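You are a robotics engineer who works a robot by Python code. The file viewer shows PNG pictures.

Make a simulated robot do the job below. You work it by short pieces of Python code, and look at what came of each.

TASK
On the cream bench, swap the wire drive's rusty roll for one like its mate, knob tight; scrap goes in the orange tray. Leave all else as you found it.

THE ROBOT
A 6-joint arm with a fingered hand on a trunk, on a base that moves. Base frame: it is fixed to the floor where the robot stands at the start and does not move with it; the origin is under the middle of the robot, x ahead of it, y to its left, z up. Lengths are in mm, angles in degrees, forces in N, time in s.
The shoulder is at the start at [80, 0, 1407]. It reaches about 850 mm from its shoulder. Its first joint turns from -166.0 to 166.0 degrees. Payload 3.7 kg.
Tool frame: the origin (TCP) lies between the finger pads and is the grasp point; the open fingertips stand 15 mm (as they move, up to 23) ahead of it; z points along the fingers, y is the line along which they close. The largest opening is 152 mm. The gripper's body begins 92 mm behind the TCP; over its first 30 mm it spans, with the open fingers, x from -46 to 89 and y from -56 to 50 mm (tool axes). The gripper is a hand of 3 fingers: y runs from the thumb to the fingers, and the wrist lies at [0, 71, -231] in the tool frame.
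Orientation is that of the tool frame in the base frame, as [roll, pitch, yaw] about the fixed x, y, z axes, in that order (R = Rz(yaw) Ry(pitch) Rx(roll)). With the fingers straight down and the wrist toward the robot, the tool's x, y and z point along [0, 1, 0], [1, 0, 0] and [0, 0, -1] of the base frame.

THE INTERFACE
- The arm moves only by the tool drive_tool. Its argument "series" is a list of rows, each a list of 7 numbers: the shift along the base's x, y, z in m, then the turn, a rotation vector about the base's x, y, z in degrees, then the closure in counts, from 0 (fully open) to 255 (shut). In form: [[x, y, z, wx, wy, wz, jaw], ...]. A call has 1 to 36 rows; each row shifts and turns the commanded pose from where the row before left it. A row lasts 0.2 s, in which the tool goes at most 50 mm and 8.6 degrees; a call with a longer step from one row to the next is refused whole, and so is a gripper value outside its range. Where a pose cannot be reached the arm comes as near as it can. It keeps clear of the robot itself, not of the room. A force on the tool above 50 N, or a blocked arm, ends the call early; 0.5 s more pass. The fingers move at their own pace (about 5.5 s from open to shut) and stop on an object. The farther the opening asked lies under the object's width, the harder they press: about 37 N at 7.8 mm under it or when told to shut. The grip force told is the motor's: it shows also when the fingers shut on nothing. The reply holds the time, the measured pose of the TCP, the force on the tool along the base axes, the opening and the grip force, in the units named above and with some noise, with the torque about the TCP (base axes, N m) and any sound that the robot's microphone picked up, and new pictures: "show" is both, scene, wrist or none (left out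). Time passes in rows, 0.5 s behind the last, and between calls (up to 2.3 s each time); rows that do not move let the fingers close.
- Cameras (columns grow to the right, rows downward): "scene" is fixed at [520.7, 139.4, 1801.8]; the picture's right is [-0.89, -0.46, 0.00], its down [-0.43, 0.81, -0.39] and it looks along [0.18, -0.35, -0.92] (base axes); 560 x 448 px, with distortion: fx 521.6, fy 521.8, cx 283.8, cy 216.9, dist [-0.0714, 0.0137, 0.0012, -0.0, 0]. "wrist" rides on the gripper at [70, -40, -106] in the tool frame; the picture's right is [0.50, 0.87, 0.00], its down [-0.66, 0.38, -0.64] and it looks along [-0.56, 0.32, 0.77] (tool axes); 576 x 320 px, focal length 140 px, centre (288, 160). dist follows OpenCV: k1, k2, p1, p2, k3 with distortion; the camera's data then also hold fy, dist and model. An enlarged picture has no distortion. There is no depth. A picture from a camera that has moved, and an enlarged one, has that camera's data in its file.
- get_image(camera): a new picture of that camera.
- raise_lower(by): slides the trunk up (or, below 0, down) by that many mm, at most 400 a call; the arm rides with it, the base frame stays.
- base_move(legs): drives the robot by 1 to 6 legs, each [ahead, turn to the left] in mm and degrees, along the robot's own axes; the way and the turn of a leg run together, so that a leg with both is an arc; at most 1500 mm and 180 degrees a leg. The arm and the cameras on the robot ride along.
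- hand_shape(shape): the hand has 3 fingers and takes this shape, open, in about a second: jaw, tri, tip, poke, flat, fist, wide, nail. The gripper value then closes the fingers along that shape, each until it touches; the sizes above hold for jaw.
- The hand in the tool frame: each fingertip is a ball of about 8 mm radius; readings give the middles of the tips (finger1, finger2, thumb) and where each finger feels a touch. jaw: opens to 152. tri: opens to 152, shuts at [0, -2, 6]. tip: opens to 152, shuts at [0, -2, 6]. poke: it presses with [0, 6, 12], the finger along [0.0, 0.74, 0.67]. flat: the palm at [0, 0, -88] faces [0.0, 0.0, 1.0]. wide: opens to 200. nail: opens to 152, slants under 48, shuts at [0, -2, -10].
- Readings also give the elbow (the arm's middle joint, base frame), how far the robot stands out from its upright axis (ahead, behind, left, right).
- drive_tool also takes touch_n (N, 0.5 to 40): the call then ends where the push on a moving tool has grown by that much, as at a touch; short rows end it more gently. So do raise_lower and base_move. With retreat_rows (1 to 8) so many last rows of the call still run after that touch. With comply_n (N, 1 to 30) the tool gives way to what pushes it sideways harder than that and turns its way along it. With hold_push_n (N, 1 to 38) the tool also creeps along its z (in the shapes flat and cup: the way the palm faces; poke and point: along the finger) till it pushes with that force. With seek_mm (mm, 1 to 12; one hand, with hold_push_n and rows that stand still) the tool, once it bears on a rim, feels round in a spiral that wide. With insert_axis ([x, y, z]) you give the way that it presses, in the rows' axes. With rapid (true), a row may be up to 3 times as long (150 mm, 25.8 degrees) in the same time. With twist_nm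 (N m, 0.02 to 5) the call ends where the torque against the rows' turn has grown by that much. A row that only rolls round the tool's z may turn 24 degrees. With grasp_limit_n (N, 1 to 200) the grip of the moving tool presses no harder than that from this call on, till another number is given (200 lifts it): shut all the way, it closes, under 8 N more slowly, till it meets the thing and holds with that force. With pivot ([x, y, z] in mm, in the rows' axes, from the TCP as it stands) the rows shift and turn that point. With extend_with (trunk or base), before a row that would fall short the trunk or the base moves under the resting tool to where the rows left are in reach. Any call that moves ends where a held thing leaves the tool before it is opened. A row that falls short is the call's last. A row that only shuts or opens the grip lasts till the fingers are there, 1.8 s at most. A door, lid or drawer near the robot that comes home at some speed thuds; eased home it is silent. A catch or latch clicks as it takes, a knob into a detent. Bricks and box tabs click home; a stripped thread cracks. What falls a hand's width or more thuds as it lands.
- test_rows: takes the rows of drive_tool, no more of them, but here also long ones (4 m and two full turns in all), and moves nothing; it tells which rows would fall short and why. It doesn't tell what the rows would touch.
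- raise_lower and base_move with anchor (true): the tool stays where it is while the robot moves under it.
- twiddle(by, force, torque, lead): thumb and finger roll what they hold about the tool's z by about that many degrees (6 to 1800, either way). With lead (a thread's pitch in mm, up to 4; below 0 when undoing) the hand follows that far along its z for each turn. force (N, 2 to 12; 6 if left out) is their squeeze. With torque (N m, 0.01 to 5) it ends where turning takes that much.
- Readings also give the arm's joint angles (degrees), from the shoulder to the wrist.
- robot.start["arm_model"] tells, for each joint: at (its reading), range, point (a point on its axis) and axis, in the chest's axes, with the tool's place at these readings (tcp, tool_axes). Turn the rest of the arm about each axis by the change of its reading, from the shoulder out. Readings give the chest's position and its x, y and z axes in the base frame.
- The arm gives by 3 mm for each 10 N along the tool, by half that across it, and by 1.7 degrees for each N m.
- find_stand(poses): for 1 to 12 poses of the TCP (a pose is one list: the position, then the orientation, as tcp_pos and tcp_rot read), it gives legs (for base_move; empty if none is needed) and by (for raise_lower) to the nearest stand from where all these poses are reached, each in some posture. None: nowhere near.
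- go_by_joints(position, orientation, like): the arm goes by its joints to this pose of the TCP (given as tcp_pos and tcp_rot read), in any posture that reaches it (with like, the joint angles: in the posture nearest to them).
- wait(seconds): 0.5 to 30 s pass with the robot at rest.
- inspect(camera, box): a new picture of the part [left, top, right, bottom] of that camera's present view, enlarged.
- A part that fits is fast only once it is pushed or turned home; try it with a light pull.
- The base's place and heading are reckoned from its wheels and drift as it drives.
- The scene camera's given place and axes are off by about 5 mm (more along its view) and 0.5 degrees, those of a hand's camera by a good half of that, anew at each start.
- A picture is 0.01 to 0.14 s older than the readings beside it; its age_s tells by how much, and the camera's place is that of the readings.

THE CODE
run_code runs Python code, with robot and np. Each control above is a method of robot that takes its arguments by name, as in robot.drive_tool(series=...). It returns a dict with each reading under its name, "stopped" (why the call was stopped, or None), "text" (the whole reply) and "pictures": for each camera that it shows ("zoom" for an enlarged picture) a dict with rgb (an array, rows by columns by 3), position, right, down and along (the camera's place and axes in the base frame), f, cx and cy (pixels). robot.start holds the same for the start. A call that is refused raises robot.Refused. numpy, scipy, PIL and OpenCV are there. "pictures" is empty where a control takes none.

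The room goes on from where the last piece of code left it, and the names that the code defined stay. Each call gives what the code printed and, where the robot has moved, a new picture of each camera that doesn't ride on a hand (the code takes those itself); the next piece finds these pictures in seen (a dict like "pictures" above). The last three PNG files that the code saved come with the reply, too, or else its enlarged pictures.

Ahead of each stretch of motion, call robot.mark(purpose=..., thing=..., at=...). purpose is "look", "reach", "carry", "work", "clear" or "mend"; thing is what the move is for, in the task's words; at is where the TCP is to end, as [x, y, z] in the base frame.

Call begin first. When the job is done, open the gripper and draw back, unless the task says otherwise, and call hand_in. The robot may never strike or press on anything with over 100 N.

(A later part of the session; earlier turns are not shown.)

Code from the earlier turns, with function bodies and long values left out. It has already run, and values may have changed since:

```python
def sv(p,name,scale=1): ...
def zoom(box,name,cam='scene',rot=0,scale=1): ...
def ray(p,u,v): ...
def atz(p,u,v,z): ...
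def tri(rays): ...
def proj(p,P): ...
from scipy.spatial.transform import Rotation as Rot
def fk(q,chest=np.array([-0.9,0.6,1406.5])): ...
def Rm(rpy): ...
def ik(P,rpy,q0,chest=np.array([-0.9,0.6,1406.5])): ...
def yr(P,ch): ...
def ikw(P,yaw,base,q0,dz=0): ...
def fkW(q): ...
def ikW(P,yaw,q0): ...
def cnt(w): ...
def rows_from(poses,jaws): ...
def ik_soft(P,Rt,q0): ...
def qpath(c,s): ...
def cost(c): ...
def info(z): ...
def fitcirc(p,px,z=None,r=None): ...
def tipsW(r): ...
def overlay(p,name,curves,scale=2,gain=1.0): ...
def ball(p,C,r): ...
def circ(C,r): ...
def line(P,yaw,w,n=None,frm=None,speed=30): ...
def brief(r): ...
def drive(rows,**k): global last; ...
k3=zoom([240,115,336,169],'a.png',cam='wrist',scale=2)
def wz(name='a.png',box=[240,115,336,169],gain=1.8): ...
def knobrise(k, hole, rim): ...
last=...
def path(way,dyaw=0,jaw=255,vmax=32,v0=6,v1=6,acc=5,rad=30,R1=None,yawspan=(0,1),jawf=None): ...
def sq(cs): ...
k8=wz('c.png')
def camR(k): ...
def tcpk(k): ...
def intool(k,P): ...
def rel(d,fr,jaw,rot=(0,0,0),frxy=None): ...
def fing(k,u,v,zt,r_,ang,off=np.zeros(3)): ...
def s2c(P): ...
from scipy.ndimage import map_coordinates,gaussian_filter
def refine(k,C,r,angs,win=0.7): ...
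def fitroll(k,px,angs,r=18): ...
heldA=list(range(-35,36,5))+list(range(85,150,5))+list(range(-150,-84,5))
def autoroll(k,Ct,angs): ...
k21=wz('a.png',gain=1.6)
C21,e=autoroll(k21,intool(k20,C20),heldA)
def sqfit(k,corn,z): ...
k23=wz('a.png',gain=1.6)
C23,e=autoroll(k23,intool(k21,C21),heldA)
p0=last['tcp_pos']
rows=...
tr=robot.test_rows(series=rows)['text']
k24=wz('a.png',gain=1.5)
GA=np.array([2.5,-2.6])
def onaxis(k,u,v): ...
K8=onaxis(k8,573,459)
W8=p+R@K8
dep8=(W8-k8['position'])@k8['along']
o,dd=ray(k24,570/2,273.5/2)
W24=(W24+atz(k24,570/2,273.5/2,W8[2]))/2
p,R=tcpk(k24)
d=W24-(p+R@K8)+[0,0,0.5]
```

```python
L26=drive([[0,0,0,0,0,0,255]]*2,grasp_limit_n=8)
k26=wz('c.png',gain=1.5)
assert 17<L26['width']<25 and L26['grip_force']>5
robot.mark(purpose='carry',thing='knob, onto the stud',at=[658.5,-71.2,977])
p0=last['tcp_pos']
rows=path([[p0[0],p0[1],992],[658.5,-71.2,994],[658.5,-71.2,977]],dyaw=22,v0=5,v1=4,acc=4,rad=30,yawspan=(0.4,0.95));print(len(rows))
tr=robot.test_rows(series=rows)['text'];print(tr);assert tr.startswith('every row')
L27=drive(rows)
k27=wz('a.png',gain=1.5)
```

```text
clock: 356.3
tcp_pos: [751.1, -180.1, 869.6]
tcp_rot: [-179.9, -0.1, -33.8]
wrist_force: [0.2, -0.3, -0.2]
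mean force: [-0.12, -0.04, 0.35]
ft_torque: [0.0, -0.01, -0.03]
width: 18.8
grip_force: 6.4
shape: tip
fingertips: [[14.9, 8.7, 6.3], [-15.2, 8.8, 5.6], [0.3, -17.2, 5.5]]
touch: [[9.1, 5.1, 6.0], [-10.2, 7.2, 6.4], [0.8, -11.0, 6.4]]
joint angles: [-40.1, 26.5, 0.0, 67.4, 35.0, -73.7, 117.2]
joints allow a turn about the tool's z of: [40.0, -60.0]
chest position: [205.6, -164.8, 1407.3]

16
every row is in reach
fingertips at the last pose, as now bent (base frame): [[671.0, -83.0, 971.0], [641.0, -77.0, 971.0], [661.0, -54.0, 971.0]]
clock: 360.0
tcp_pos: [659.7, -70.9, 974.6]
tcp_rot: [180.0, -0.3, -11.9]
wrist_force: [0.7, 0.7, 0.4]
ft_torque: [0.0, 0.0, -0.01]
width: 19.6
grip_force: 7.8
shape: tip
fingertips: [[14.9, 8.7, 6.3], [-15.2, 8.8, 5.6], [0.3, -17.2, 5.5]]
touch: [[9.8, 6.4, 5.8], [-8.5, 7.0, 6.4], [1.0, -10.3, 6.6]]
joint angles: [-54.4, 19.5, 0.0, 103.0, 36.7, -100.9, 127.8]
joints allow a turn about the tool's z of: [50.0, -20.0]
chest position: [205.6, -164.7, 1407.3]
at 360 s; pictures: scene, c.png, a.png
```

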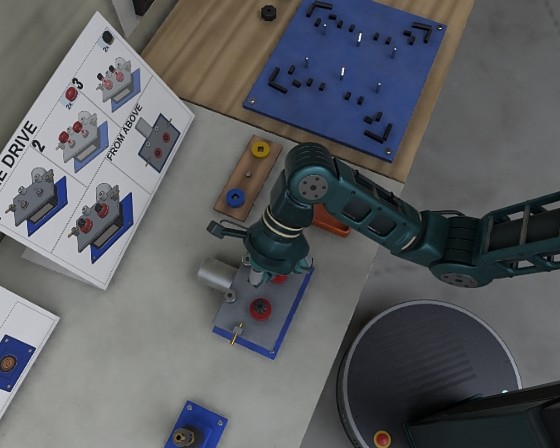

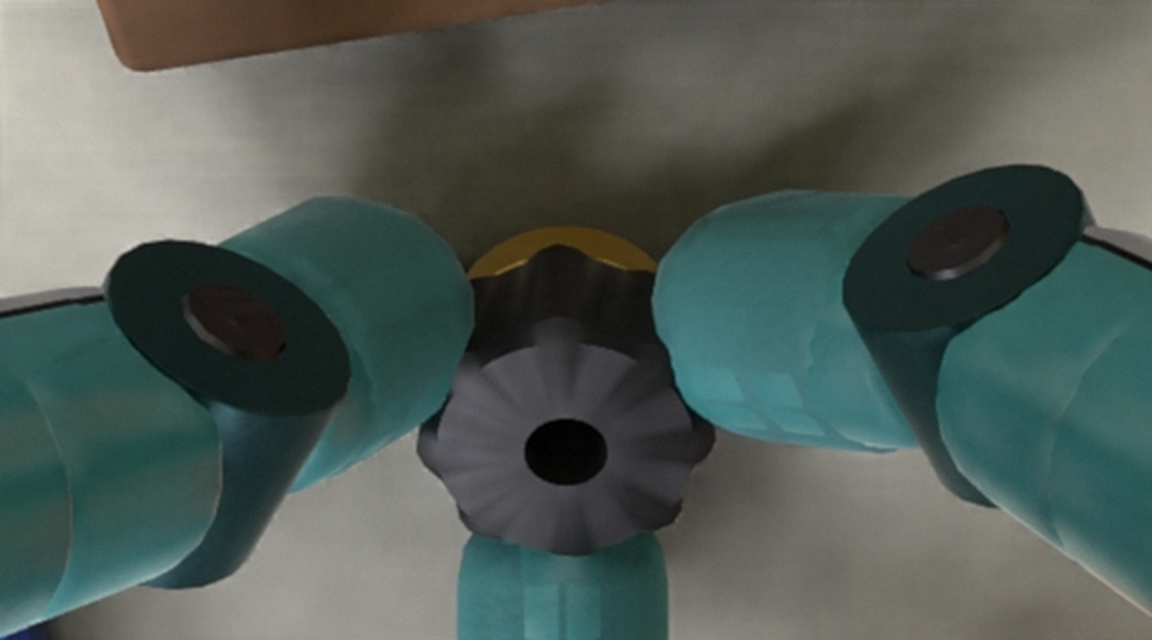

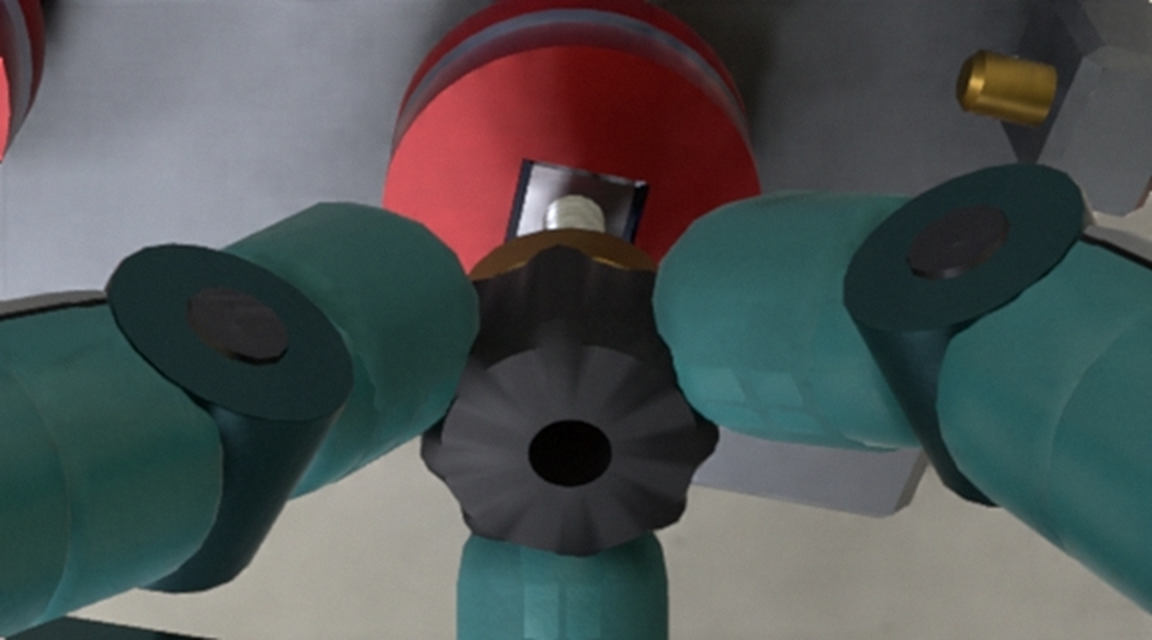

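```python
C27,e=fitroll(k27,[(575,46),(480,68),(410,135),(385,200),(670,68),(735,130),(760,190)],range(-80,81,4));print(C27,e)
c=[atz(k27,u/2,v/2,C27[2]) for u,v in[(523,158),(650,182)]];t=c[1]-c[0];n=np.array([t[1],-t[0],0]);print('hole centre',(c[0]+c[1])/2+n/2,np.linalg.norm(t))
C3,e=fitroll(k3,[(570,126),(480,148),(420,195),(660,148),(720,195),(385,350),(410,400),(745,380),(720,412)],list(range(-45,46,5))+list(range(115,130,4))+list(range(-130,-114,4)));print(C3,e)
o,dd=ray(k3,571/2,431/2);t=((C3[:2]-o[:2])@dd[:2])/(dd[:2]@dd[:2]);W3=o+t*dd;dep3=(W3-o)@k3['along'];print(W3,W3-C3,dep3,dep3*286/298)
K27=onaxis(k27,570,453);p,R=tcpk(k27);W27=p+R@K27;print(K27,W27,(W27-k27['position'])@k27['along'])
print('stud-knob',C27+[0.3,0.16,0]-W27)
cb=np.array([(470,275),(500,246),(530,233),(565,228),(600,232),(630,246),(657,267)])/2
print(fitcirc(k27,cb,z=W27[2]-17.5))
```

```text
[660.09 -68.84 944.6 ] 0.05
hole centre [660.19 -68.88 944.6 ] 12.016069385955099
[661.52 -69.81 944.75] 0.09
[661.53 -69.91 961.98] [ 0.   -0.1  17.23] 133.8400689925794 128.45053601301245
[ 2.38 -2.81 -4.28] [660.62 -68.38 980.94] 129.2672454444078
stud-knob [ -0.24  -0.29 -36.34]
(array([660.86, -67.97, 963.44]), np.float64(9.55), np.float64(0.04))
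at 360 s; pictures: none, as the robot has not moved
```

```python
robot.mark(purpose='carry',thing='knob, onto the stud',at=[659,-71.4,960])
rows=rel([-0.55,-0.65,-19],[2,2,2,1,1,1,1,1.5,1.5,1,1,1,1,1,1],255,frxy=[1,1]+[0]*13)
L28=drive(rows,touch_n=3)
k28=wz('a.png',gain=1.5)
```

```text
clock: 363.5
tcp_pos: [657.5, -71.8, 958.4]
tcp_rot: [-180.0, -0.4, -11.9]
wrist_force: [0.3, -1.2, 3.1]
ft_torque: [-0.01, 0.02, 0.03]
width: 19.1
grip_force: 8.1
shape: tip
fingertips: [[14.9, 8.7, 6.3], [-15.2, 8.8, 5.6], [0.3, -17.2, 5.5]]
touch: [[9.9, 5.3, 6.5], [-8.5, 6.9, 6.0], [0.5, -11.2, 5.8]]
joint angles: [-54.3, 18.2, 0.0, 100.8, 36.4, -98.2, 125.6]
joints allow a turn about the tool's z of: [50.0, -30.0]
chest position: [205.2, -164.9, 1407.3]
at 364 s; pictures: scene, a.png
```

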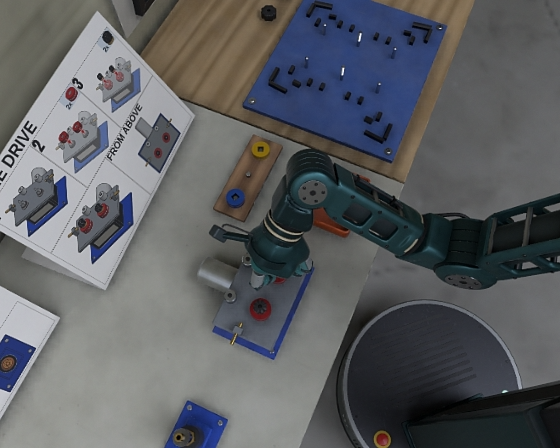

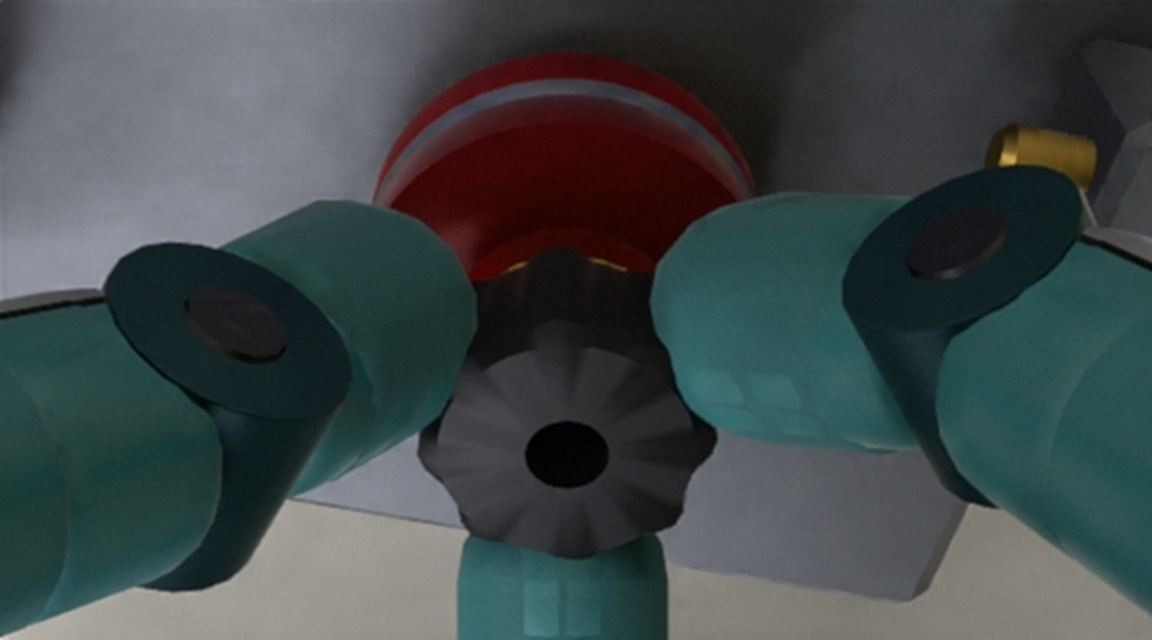

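```python
def knobh(k):
    g=k['rgb'].astype(float).sum(2);g=gaussian_filter(g,0.8);sub=g[185:260,245:325];th=(sub.min()+np.median(sub))/2
    from scipy.ndimage import label
    lab,n=label(sub<th);i0=np.unravel_index(np.argmin(gaussian_filter(sub,6)),sub.shape);ys,xs=np.nonzero(lab==lab[i0]);u,v=xs.mean()+245.5,ys.mean()+185.5
    col=k['rgb'][15:50,int(u)-8:int(u)+4].astype(float).mean(1);col=col[:,0]-col[:,2];gr=np.abs(np.gradient(col));j=np.argmax(gr);w=gr[j-2:j+3];top=15.5+(np.arange(j-2,j+3)@w)/w.sum()
    p,R=tcpk(k);zb=p[2]-(last['tcp_pos'][2]-930.7)
    Pr=atz(k,u-2,top,zb);h=k['along'][:2]/np.linalg.norm(k['along'][:2]);C=Pr[:2]+18*h
    o,d=ray(k,u,v);t=((C-o[:2])@h)/(d[:2]@h);return round(u*2,1),round(v*2,1),round(top*2,1),round(float((o+t*d)[2]-zb),2)
print('at thread start',knobh(k28),'old, tight',knobh(k3))
robot.mark(purpose='work',thing='knob',at=[658,-71.5,956])
last=robot.twiddle(by=1800,force=6,torque=0.15,lead=1.0);brief(last)
k29=wz(gain=1.5);print(knobh(k29))
```

```text
at thread start (np.float64(567.5), np.float64(454.8), np.float64(79.0), 29.97) old, tight (np.float64(571.2), np.float64(431.9), np.float64(83.1), 26.09)
clock: 423.1
tcp_pos: [657.9, -72.2, 956.1]
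tcp_rot: [-179.3, 0.8, -43.1]
wrist_force: [0.0, -0.2, -0.4]
mean force: [-0.36, -0.11, -0.66]
ft_torque: [-0.03, 0.0, -0.03]
width: 28.9
grip_force: 0.1
shape: tip
fingertips: [[19.1, 10.7, 6.0], [-20.2, 10.4, 6.1], [0.1, -23.2, 5.8]]
joint angles: [-57.2, 13.8, 0.0, 106.6, 21.1, -85.1, 152.9]
chest position: [205.6, -164.7, 1407.3]
fingers rolled: 370.0
strokes: 12

(np.float64(560.8), np.float64(486.2), np.float64(77.4), 32.7)
at 423 s; pictures: scene, a.png
```

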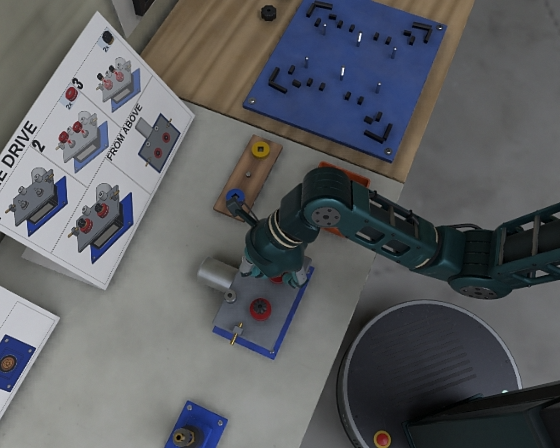

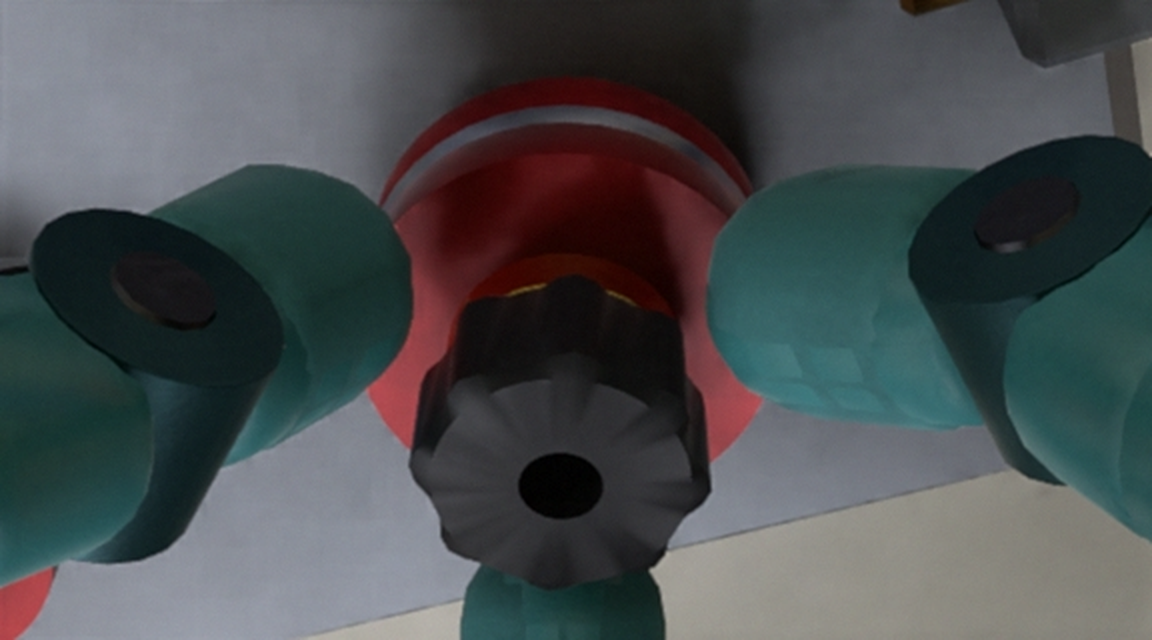

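```python
def kh(k,hole,rim):
    Pr=atz(k,rim[0]/2,rim[1]/2,944.7);h=k['along'][:2]/np.linalg.norm(k['along'][:2]);C=Pr[:2]+18*h
    o,d=ray(k,hole[0]/2,hole[1]/2);t=((C-o[:2])@h)/(d[:2]@h);return round(float((o+t*d)[2]-944.7),2),tcpk(k)[0]
print('old tight',kh(k3,(571.2,431.9),(570,126)),'start',kh(k28,(567.5,454.8),(565,124)),'now',kh(k29,(560.8,486.2),(565,152)))
C29,e=fitroll(k29,[(565,152),(470,178),(400,225),(660,175),(730,225),(370,395),(405,447),(760,405),(720,455)],list(range(-45,46,5))+list(range(100,120,4))+list(range(-120,-99,4)));print(C29,e,intool(k29,C29))
o,dd=ray(k29,560.8/2,486.2/2);t=((C29[:2]-o[:2])@dd[:2])/(dd[:2]@dd[:2]);print(o+t*dd-C29)
```

```text
old tight (17.44, array([659.52, -71.15, 962.5 ])) start (19.71, array([657.58, -72.76, 959.23])) now (19.15, array([658.35, -71.61, 955.92]))
[661.53 -70.41 944.29] 0.13 [ 1.69 -2.92 11.64]
[-0.02 -0.08 19.17]
at 423 s; pictures: none, as the robot has not moved
```

```python
Rn=Rm(last['tcp_rot']);rv=Rot.from_matrix(Rm([180,0,-13])@Rn.T).as_rotvec(degrees=True)
robot.mark(purpose='work',thing='knob',at=[658.3,-71.5,958])
drive(rel([0.3,0.6,3.0],[1,1,1,1],cnt(29),rot=rv))
last=robot.twiddle(by=1800,force=6,torque=0.15,lead=1.0);brief(last)
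k30=wz(gain=1.5);print(knobh(k30))
```

```text
clock: 424.3
tcp_pos: [658.3, -71.9, 959.3]
tcp_rot: [179.8, 0.0, -12.7]
wrist_force: [-0.8, 0.2, -0.3]
ft_torque: [-0.03, 0.01, 0.03]
width: 28.9
grip_force: 0.1
shape: tip
fingertips: [[20.5, 10.7, 5.2], [-20.2, 10.4, 6.1], [0.1, -23.2, 5.8]]
joint angles: [-54.3, 18.5, 0.0, 100.3, 36.1, -98.1, 126.2]
joints allow a turn about the tool's z of: [50.0, -30.0]
chest position: [205.9, -164.8, 1407.3]

clock: 485.2
tcp_pos: [657.5, -73.4, 954.6]
tcp_rot: [179.2, 2.1, -43.5]
wrist_force: [-0.2, -0.5, 0.2]
mean force: [0.28, 0.41, -0.55]
ft_torque: [-0.01, 0.02, 0.01]
width: 29.0
grip_force: 0.0
shape: tip
fingertips: [[19.4, 10.9, 6.0], [-19.5, 10.9, 5.6], [-0.4, -22.2, 5.4]]
joint angles: [-57.1, 14.8, 0.0, 105.2, 21.1, -86.3, 153.9]
chest position: [205.6, -164.7, 1407.3]
fingers rolled: 370.0
strokes: 12

(np.float64(552.5), np.float64(481.4), np.float64(70.6), 31.38)
at 485 s; pictures: scene, a.png
```

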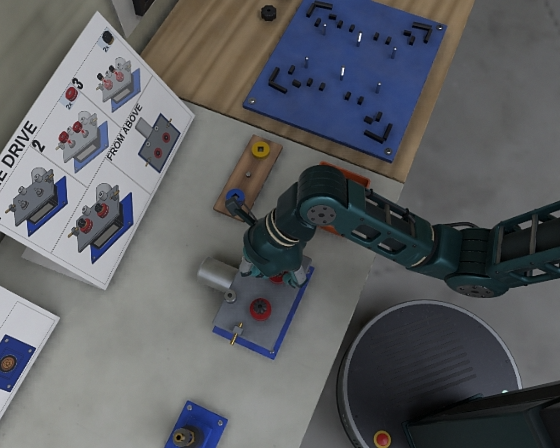

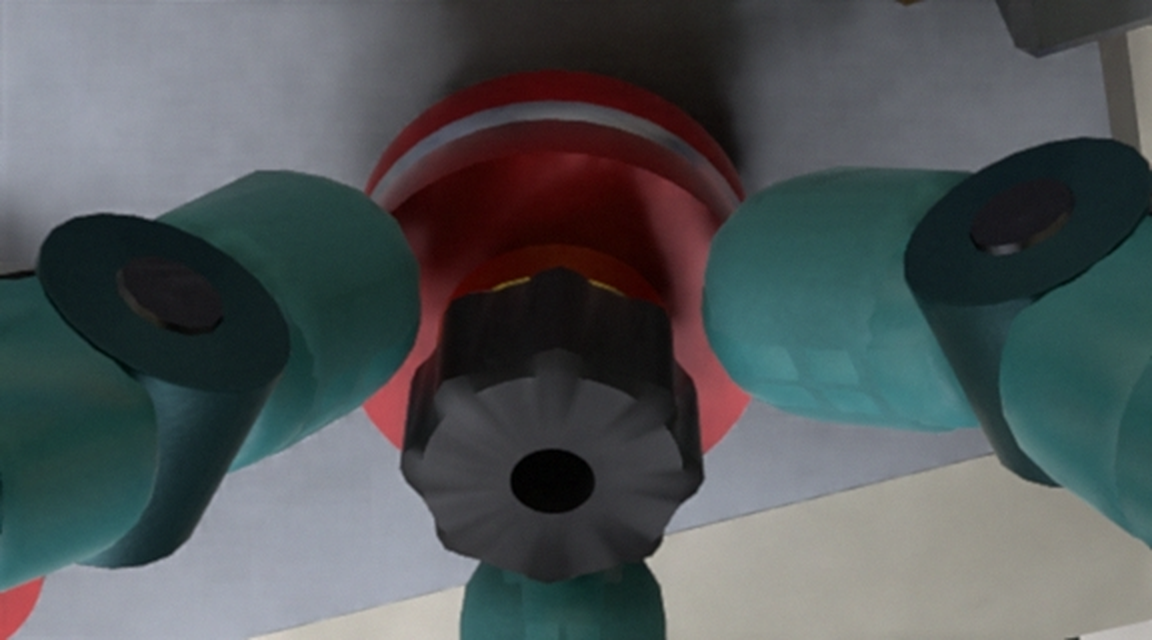

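```python
print(kh(k30,(552.5,481.4),(555,150)))
rv=Rot.from_matrix(Rm([180,0,-13])@Rm(last['tcp_rot']).T).as_rotvec(degrees=True)
drive(rel(np.array([658.3,-71.5,958.5])-last['tcp_pos'],[1,1,1,1],cnt(29),rot=rv))
last=robot.twiddle(by=1800,force=6,torque=0.15,lead=1.0);brief(last)
k31=wz(gain=1.5);print(knobh(k31))
```

```text
(17.99, array([656.6 , -73.35, 954.67]))
clock: 486.4
tcp_pos: [659.0, -71.4, 958.5]
tcp_rot: [-179.8, 0.0, -13.0]
wrist_force: [-1.1, 0.5, 0.7]
ft_torque: [0.01, 0.04, 0.02]
width: 30.3
grip_force: 0.1
shape: tip
fingertips: [[19.4, 10.9, 6.0], [-20.1, 11.5, 6.3], [-0.3, -23.0, 6.1]]
joint angles: [-54.3, 18.3, 0.0, 100.4, 36.3, -97.5, 126.4]
joints allow a turn about the tool's z of: [40.0, -30.0]
chest position: [205.9, -164.7, 1407.3]

clock: 545.0
tcp_pos: [659.2, -71.1, 955.9]
tcp_rot: [178.9, 0.5, -33.9]
wrist_force: [0.5, -0.7, 0.6]
mean force: [0.09, -0.03, -0.36]
ft_torque: [0.02, -0.02, -0.01]
width: 30.7
grip_force: 0.0
shape: tip
fingertips: [[20.4, 12.0, 6.3], [-20.9, 11.9, 5.3], [-0.3, -23.0, 6.1]]
joint angles: [-56.9, 15.7, 0.0, 104.0, 25.0, -88.9, 144.9]
chest position: [205.6, -164.7, 1407.3]
fingers rolled: 290.0
strokes: 10

(np.float64(574.6), np.float64(483.3), np.float64(86.7), 31.07)
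at 545 s; pictures: scene, a.png
```

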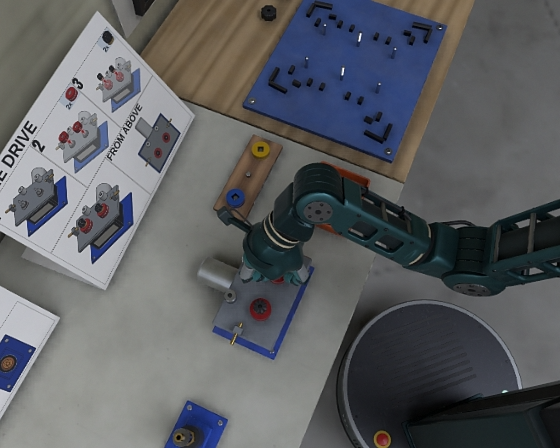

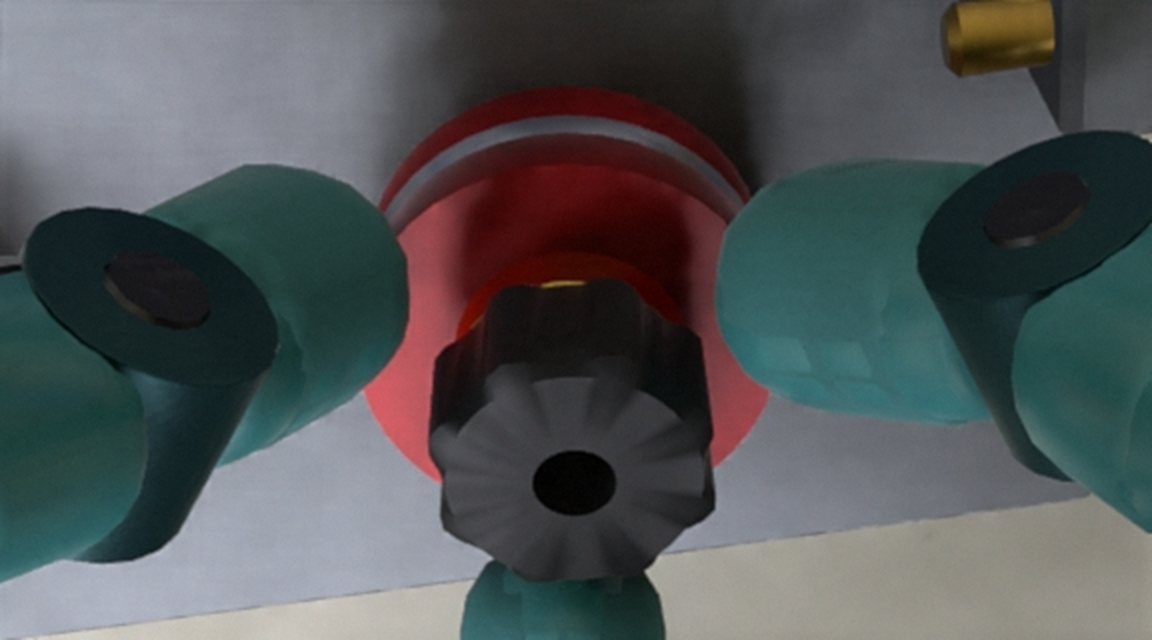

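```python
print(kh(k31,(574.6,483.3),(570,164)))
robot.mark(purpose='work',thing='knob, tight',at=[658.8,-71.3,957.3])
rv=Rot.from_matrix(Rm([180,0,-24])@Rm(last['tcp_rot']).T).as_rotvec(degrees=True)
drive(rel([-0.5,-0.2,1.4],[1,1],cnt(29),rot=rv)+[[0,0,0,0,0,0,255]]*3,grasp_limit_n=22)
k32=wz('a.png',gain=1.5)
drive([[0,0,0,0,0,-2,255]]*15,twist_nm=0.35)
k33=wz('b.png',gain=1.5)
```

```text
(17.05, array([659.65, -70.07, 954.73]))
clock: 547.8
tcp_pos: [658.8, -71.4, 956.5]
tcp_rot: [179.9, -0.4, -24.2]
wrist_force: [1.8, -0.6, -1.3]
mean force: [0.94, 0.29, -0.43]
ft_torque: [0.03, -0.01, 0.0]
width: 19.6
grip_force: 15.5
shape: tip
fingertips: [[14.2, 7.8, 6.0], [-15.0, 9.3, 5.9], [0.1, -16.6, 4.5]]
touch: [[8.6, 6.4, 5.3], [-9.7, 6.3, 6.5], [-1.0, -11.4, 5.6]]
joint angles: [-55.6, 16.2, 0.0, 103.3, 30.7, -92.1, 135.7]
joints allow a turn about the tool's z of: [30.0, -40.0]
chest position: [204.8, -164.0, 1407.1]

clock: 551.1
tcp_pos: [660.8, -71.8, 955.6]
tcp_rot: [-179.8, -0.3, -54.1]
wrist_force: [3.5, -1.5, 0.3]
ft_torque: [0.0, -0.05, 0.04]
width: 20.3
grip_force: 22.0
shape: tip
fingertips: [[13.4, 8.7, 5.5], [-15.1, 9.4, 5.3], [0.1, -16.6, 4.5]]
touch: [[8.8, 4.9, 5.5], [-10.1, 5.9, 5.4], [-1.8, -10.5, 5.8]]
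joint angles: [-60.1, 12.9, 0.0, 108.0, 11.8, -82.4, 163.9]
joints allow a turn about the tool's z of: [0.0, -70.0]
chest position: [205.2, -164.3, 1407.1]
at 551 s; pictures: scene, a.png, b.png
```

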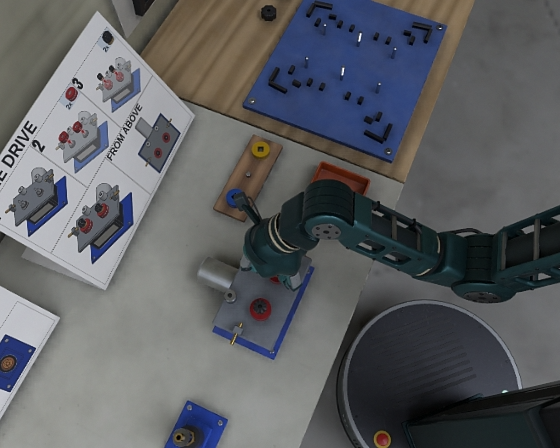

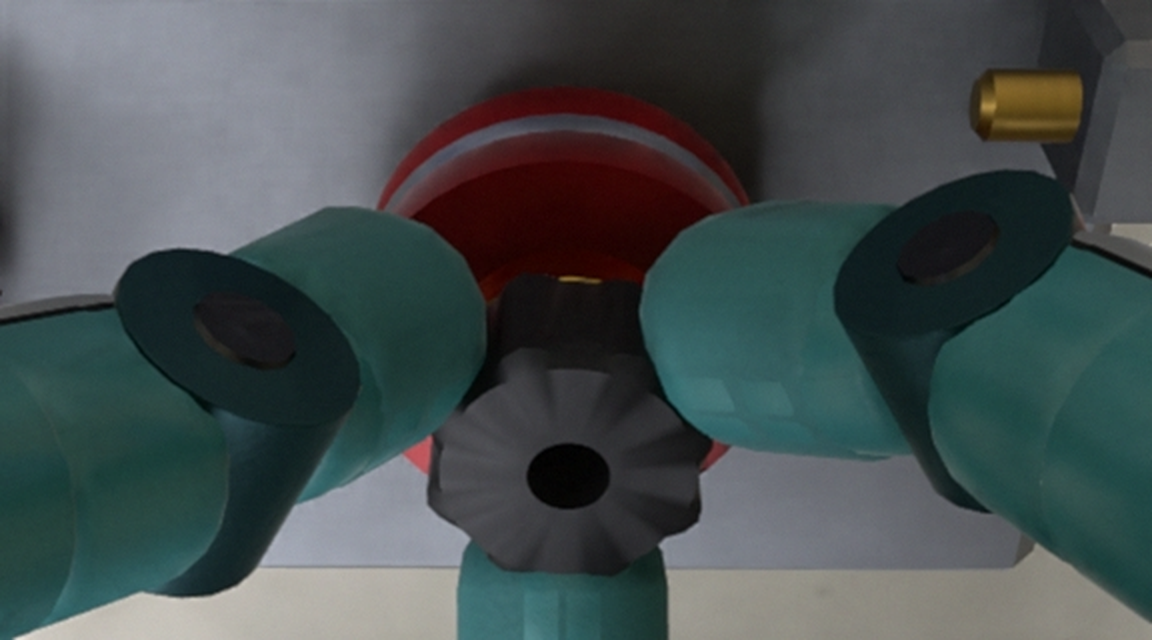

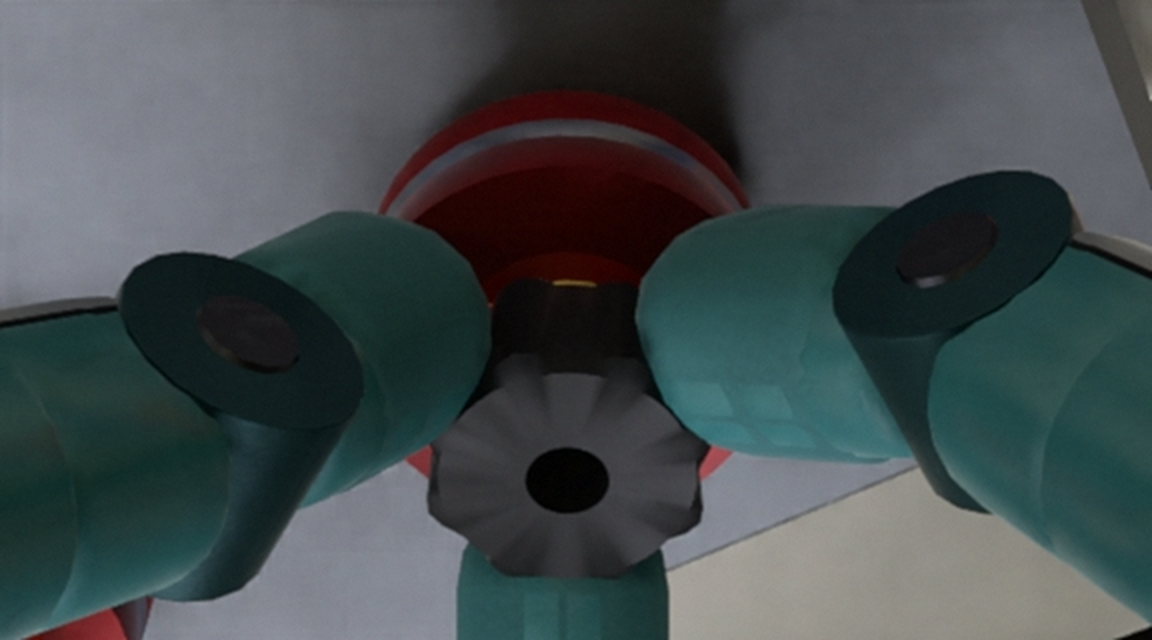

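```python
def stroke(tw=0.35,lim=22,y0=-4,n=20):
    drive([[0,0,0,0,0,0,cnt(29)]])
    rv=Rot.from_matrix(Rm([180,0,y0])@Rm(last['tcp_rot']).T).as_rotvec(degrees=True)
    drive(rel(np.array([658.8,-71.4,957])-last['tcp_pos'],[1]*7,cnt(29),rot=rv)+[[0,0,0,0,0,0,cnt(29)]]+[[0,0,0,0,0,0,255]]*4,grasp_limit_n=lim)
    a=wz('a.png',gain=1.5)
    drive([[0,0,0,0,0,-2.5,255]]*n,twist_nm=tw)
    return a,wz('b.png',gain=1.5)
k34,k35=stroke()
```

```text
clock: 552.7
tcp_pos: [658.7, -71.1, 957.1]
tcp_rot: [-179.9, -0.3, -54.2]
wrist_force: [0.8, -0.5, 1.1]
mean force: [1.22, -0.64, -0.26]
ft_torque: [0.02, -0.01, -0.01]
width: 29.8
grip_force: 0.0
shape: tip
fingertips: [[18.5, 10.0, 5.3], [-18.0, 10.9, 5.4], [0.1, -20.4, 5.7]]
joint angles: [-60.2, 13.0, 0.0, 108.0, 11.6, -82.4, 164.1]
joints allow a turn about the tool's z of: [0.0, -70.0]
chest position: [204.0, -164.7, 1406.7]

clock: 556.2
tcp_pos: [658.9, -72.2, 955.7]
tcp_rot: [179.9, 0.0, -4.2]
wrist_force: [-1.2, 0.0, 0.8]
mean force: [-0.15, 0.06, 0.18]
ft_torque: [-0.02, 0.01, -0.02]
width: 19.3
grip_force: 15.0
shape: tip
fingertips: [[13.8, 7.7, 6.2], [-14.7, 8.9, 5.8], [-0.4, -18.0, 5.5]]
touch: [[9.0, 6.2, 5.7], [-9.5, 6.9, 6.3], [0.0, -12.5, 5.6]]
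joint angles: [-53.8, 19.8, 0.0, 97.4, 39.2, -101.6, 119.0]
joints allow a turn about the tool's z of: [50.0, -20.0]
chest position: [204.4, -164.7, 1406.7]

clock: 560.6
tcp_pos: [659.2, -72.7, 955.4]
tcp_rot: [179.9, 0.3, -53.8]
wrist_force: [0.4, -2.0, 0.1]
ft_torque: [-0.01, 0.0, 0.04]
width: 20.0
grip_force: 14.8
shape: tip
fingertips: [[13.8, 7.7, 6.2], [-14.9, 9.6, 5.2], [0.0, -16.1, 4.8]]
touch: [[9.2, 6.3, 6.3], [-10.3, 6.8, 5.7], [-0.4, -11.7, 5.1]]
joint angles: [-59.8, 13.1, 0.0, 107.6, 12.4, -82.7, 163.7]
joints allow a turn about the tool's z of: [0.0, -70.0]
chest position: [204.4, -164.9, 1406.7]
at 561 s; pictures: scene, a.png, b.png
```

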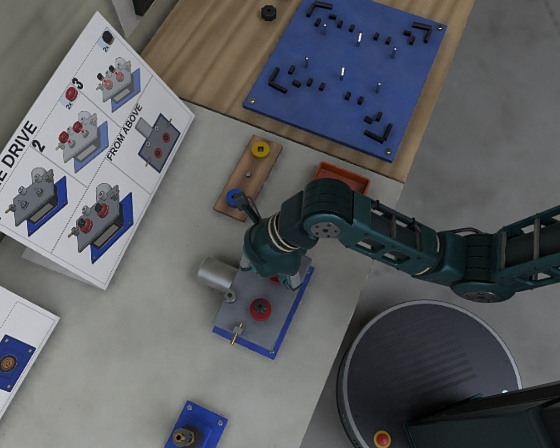

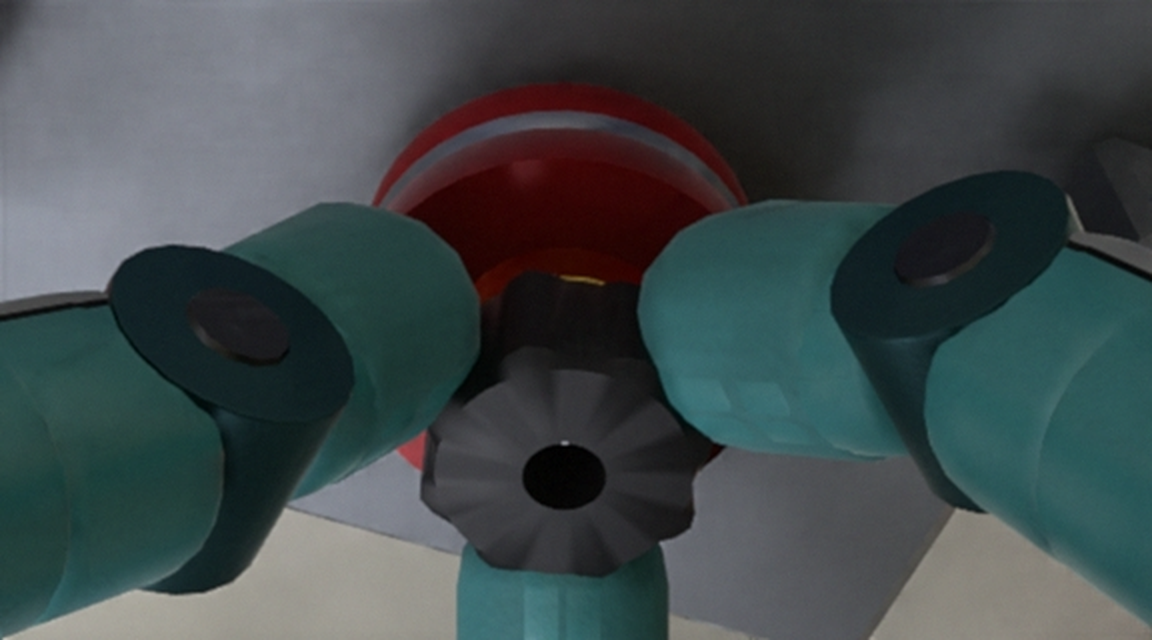

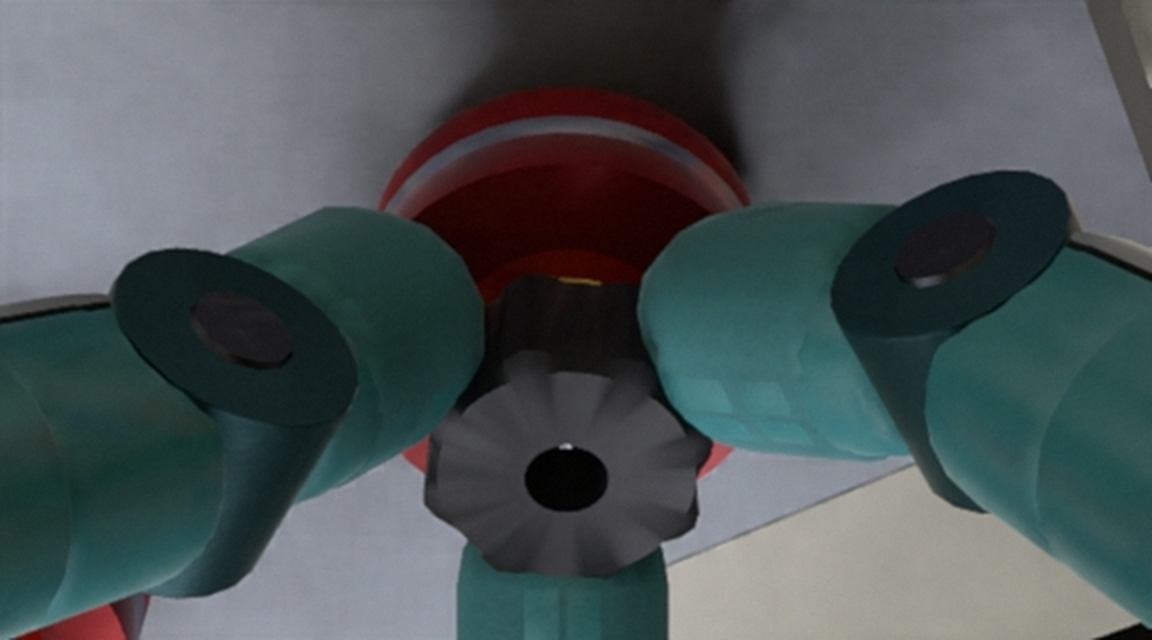

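```python
print(kh(k35,(566,478),(565,163)))
k36,k37=stroke()
```

```text
(16.81, array([658.43, -70.89, 955.35]))
clock: 561.9
tcp_pos: [658.4, -72.4, 956.2]
tcp_rot: [179.9, 0.3, -53.8]
wrist_force: [-0.3, -0.2, -0.2]
mean force: [-0.05, -0.51, -0.68]
ft_torque: [-0.03, -0.01, 0.01]
width: 29.5
grip_force: 0.1
shape: tip
fingertips: [[19.4, 11.0, 5.5], [-20.2, 10.8, 5.7], [0.0, -22.4, 5.6]]
joint angles: [-59.8, 13.2, 0.0, 107.7, 12.4, -82.8, 163.7]
joints allow a turn about the tool's z of: [0.0, -70.0]
chest position: [204.2, -164.7, 1406.7]

clock: 565.5
tcp_pos: [659.3, -71.2, 956.6]
tcp_rot: [-180.0, -0.1, -4.3]
wrist_force: [0.1, 0.9, -0.5]
mean force: [0.06, 0.01, 0.08]
ft_torque: [0.04, -0.01, -0.04]
width: 20.4
grip_force: 16.0
shape: tip
fingertips: [[14.0, 6.9, 5.0], [-15.2, 9.9, 5.3], [0.1, -16.3, 4.8]]
touch: [[8.3, 6.3, 4.4], [-10.6, 7.1, 5.8], [-0.2, -11.2, 5.9]]
joint angles: [-53.8, 19.8, 0.0, 97.5, 39.3, -101.5, 119.0]
joints allow a turn about the tool's z of: [50.0, -20.0]
chest position: [204.3, -164.6, 1406.7]

clock: 570.0
tcp_pos: [659.9, -72.1, 954.6]
tcp_rot: [179.9, 0.0, -53.9]
wrist_force: [0.3, -4.0, 0.2]
ft_torque: [-0.03, 0.02, 0.07]
width: 20.5
grip_force: 21.9
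shape: tip
fingertips: [[13.1, 8.6, 5.1], [-15.8, 8.7, 4.7], [0.5, -14.9, 4.1]]
touch: [[9.8, 5.9, 5.5], [-11.2, 7.3, 6.4], [-1.7, -11.1, 5.6]]
joint angles: [-60.0, 13.1, 0.0, 107.7, 11.9, -82.5, 163.8]
joints allow a turn about the tool's z of: [0.0, -70.0]
chest position: [205.7, -165.2, 1406.9]
at 570 s; pictures: scene, a.png, b.png
```

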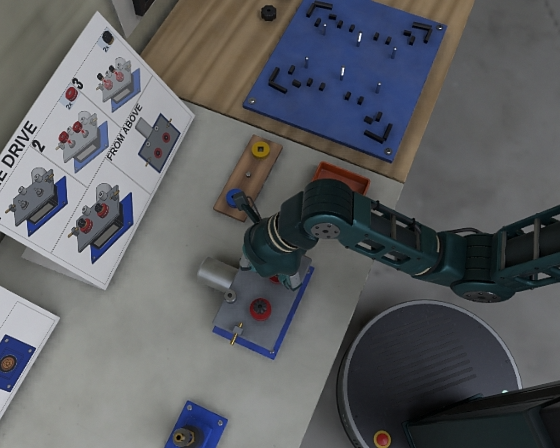

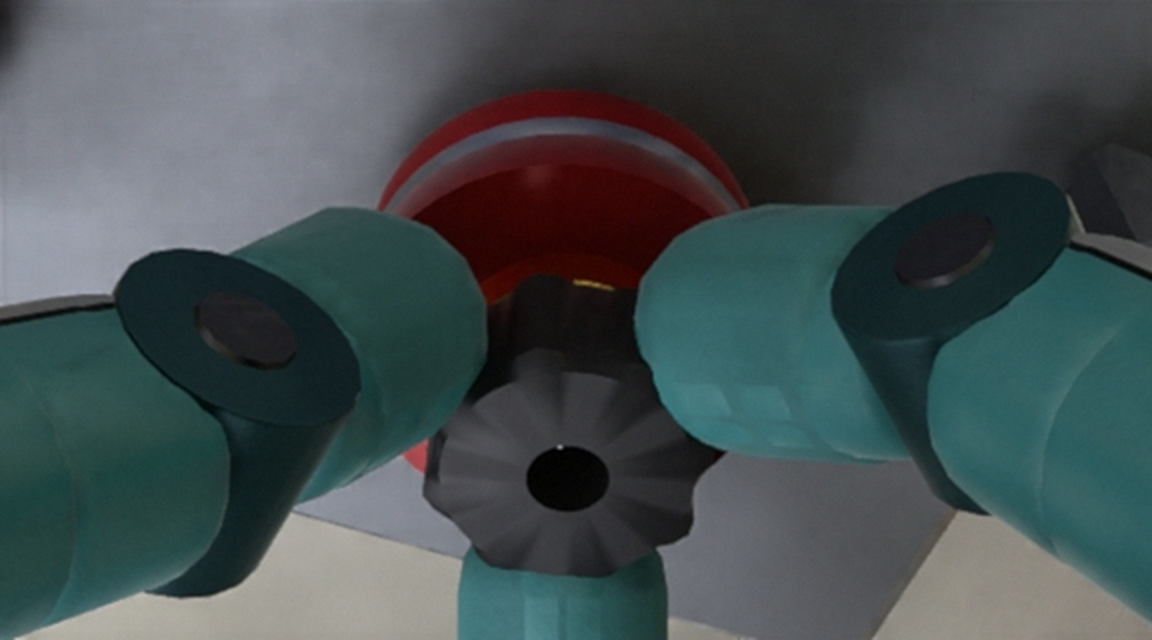

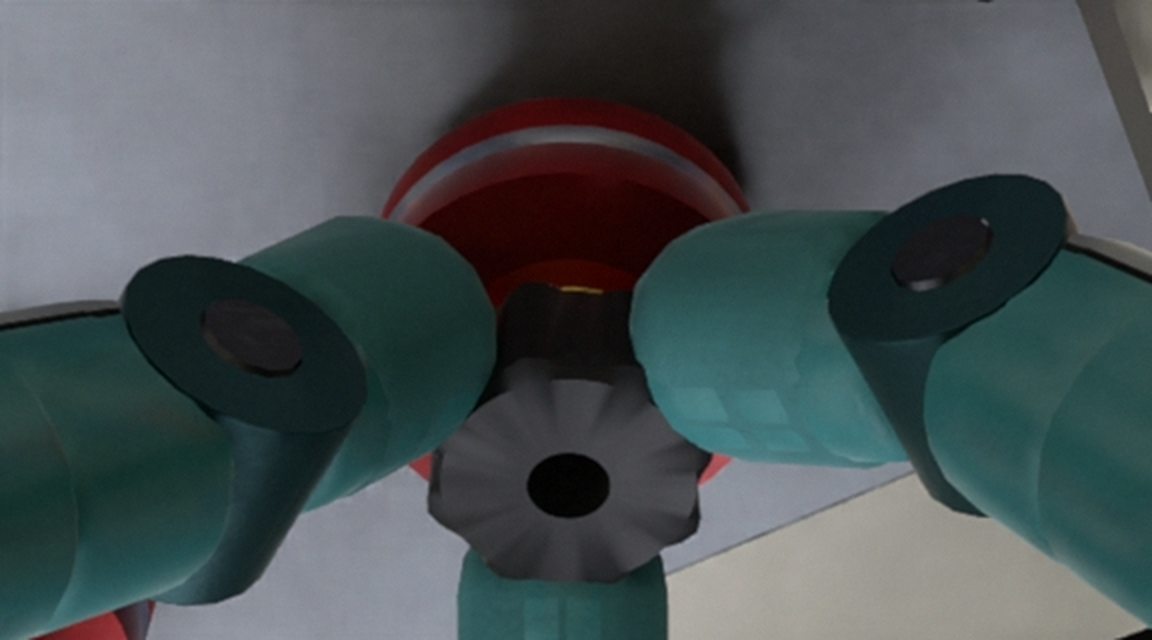

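```python
print(kh(k37,(568,485),(566,173)))
drive([[0,0,0,0,0,0,cnt(29)]])
rv=Rot.from_matrix(Rm([180,0,-14])@Rm(last['tcp_rot']).T).as_rotvec(degrees=True)
drive(rel(np.array([658.8,-71.6,957])-last['tcp_pos'],[1]*6,cnt(29),rot=rv)+[[0,0,0,0,0,0,cnt(29)]]+[[0,0,0,0,0,0,255]]*5,grasp_limit_n=22)
k38=wz('a.png',gain=1.5)
drive([[0,0,0,0,0,-2,255]]*11,twist_nm=0.13)
k39=wz('b.png',gain=1.5)
```

```text
(16.85, array([660.46, -71.17, 955.91]))
clock: 570.9
tcp_pos: [660.8, -69.6, 957.0]
tcp_rot: [180.0, 0.0, -54.0]
wrist_force: [-0.1, -0.1, -1.1]
mean force: [0.67, -2.24, -0.93]
ft_torque: [-0.02, -0.01, 0.03]
width: 29.2
grip_force: 0.0
shape: tip
fingertips: [[17.2, 10.7, 5.2], [-19.0, 10.9, 6.5], [0.5, -18.7, 4.1]]
touch: [[9.5, 7.2, 5.5], -, -]
joint angles: [-60.1, 13.2, 0.0, 107.8, 11.8, -82.5, 164.0]
joints allow a turn about the tool's z of: [0.0, -70.0]
chest position: [205.2, -164.2, 1406.3]

clock: 575.0
tcp_pos: [658.3, -71.7, 955.6]
tcp_rot: [-179.7, -0.4, -14.3]
wrist_force: [3.3, 1.5, -0.3]
mean force: [0.98, 0.43, 0.05]
ft_torque: [-0.01, 0.01, -0.03]
width: 20.1
grip_force: 21.8
shape: tip
fingertips: [[14.8, 7.7, 4.8], [-14.7, 8.5, 4.6], [0.0, -17.6, 5.5]]
touch: [[10.2, 7.2, 5.5], [-9.8, 6.6, 5.8], [-1.1, -12.6, 6.7]]
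joint angles: [-54.3, 17.4, 0.0, 101.3, 35.7, -96.6, 127.1]
joints allow a turn about the tool's z of: [40.0, -30.0]
chest position: [206.8, -163.0, 1407.6]

clock: 579.1
tcp_pos: [658.5, -71.8, 955.3]
tcp_rot: [179.8, -0.1, -29.1]
wrist_force: [1.7, 1.1, 0.0]
ft_torque: [0.0, -0.02, 0.12]
width: 20.3
grip_force: 22.2
shape: tip
fingertips: [[14.8, 7.7, 4.8], [-14.7, 8.5, 4.6], [-0.4, -16.2, 3.9]]
touch: [[9.8, 6.9, 4.3], [-10.0, 4.7, 4.8], [-0.3, -10.8, 5.2]]
joint angles: [-56.0, 15.5, 0.0, 104.3, 28.2, -90.4, 140.1]
joints allow a turn about the tool's z of: [30.0, -50.0]
chest position: [206.5, -163.3, 1407.6]
stopped in row 9: the torque grew by the amount asked; the commanded pose is now the measured one
at 579 s; pictures: scene, a.png, b.png
```

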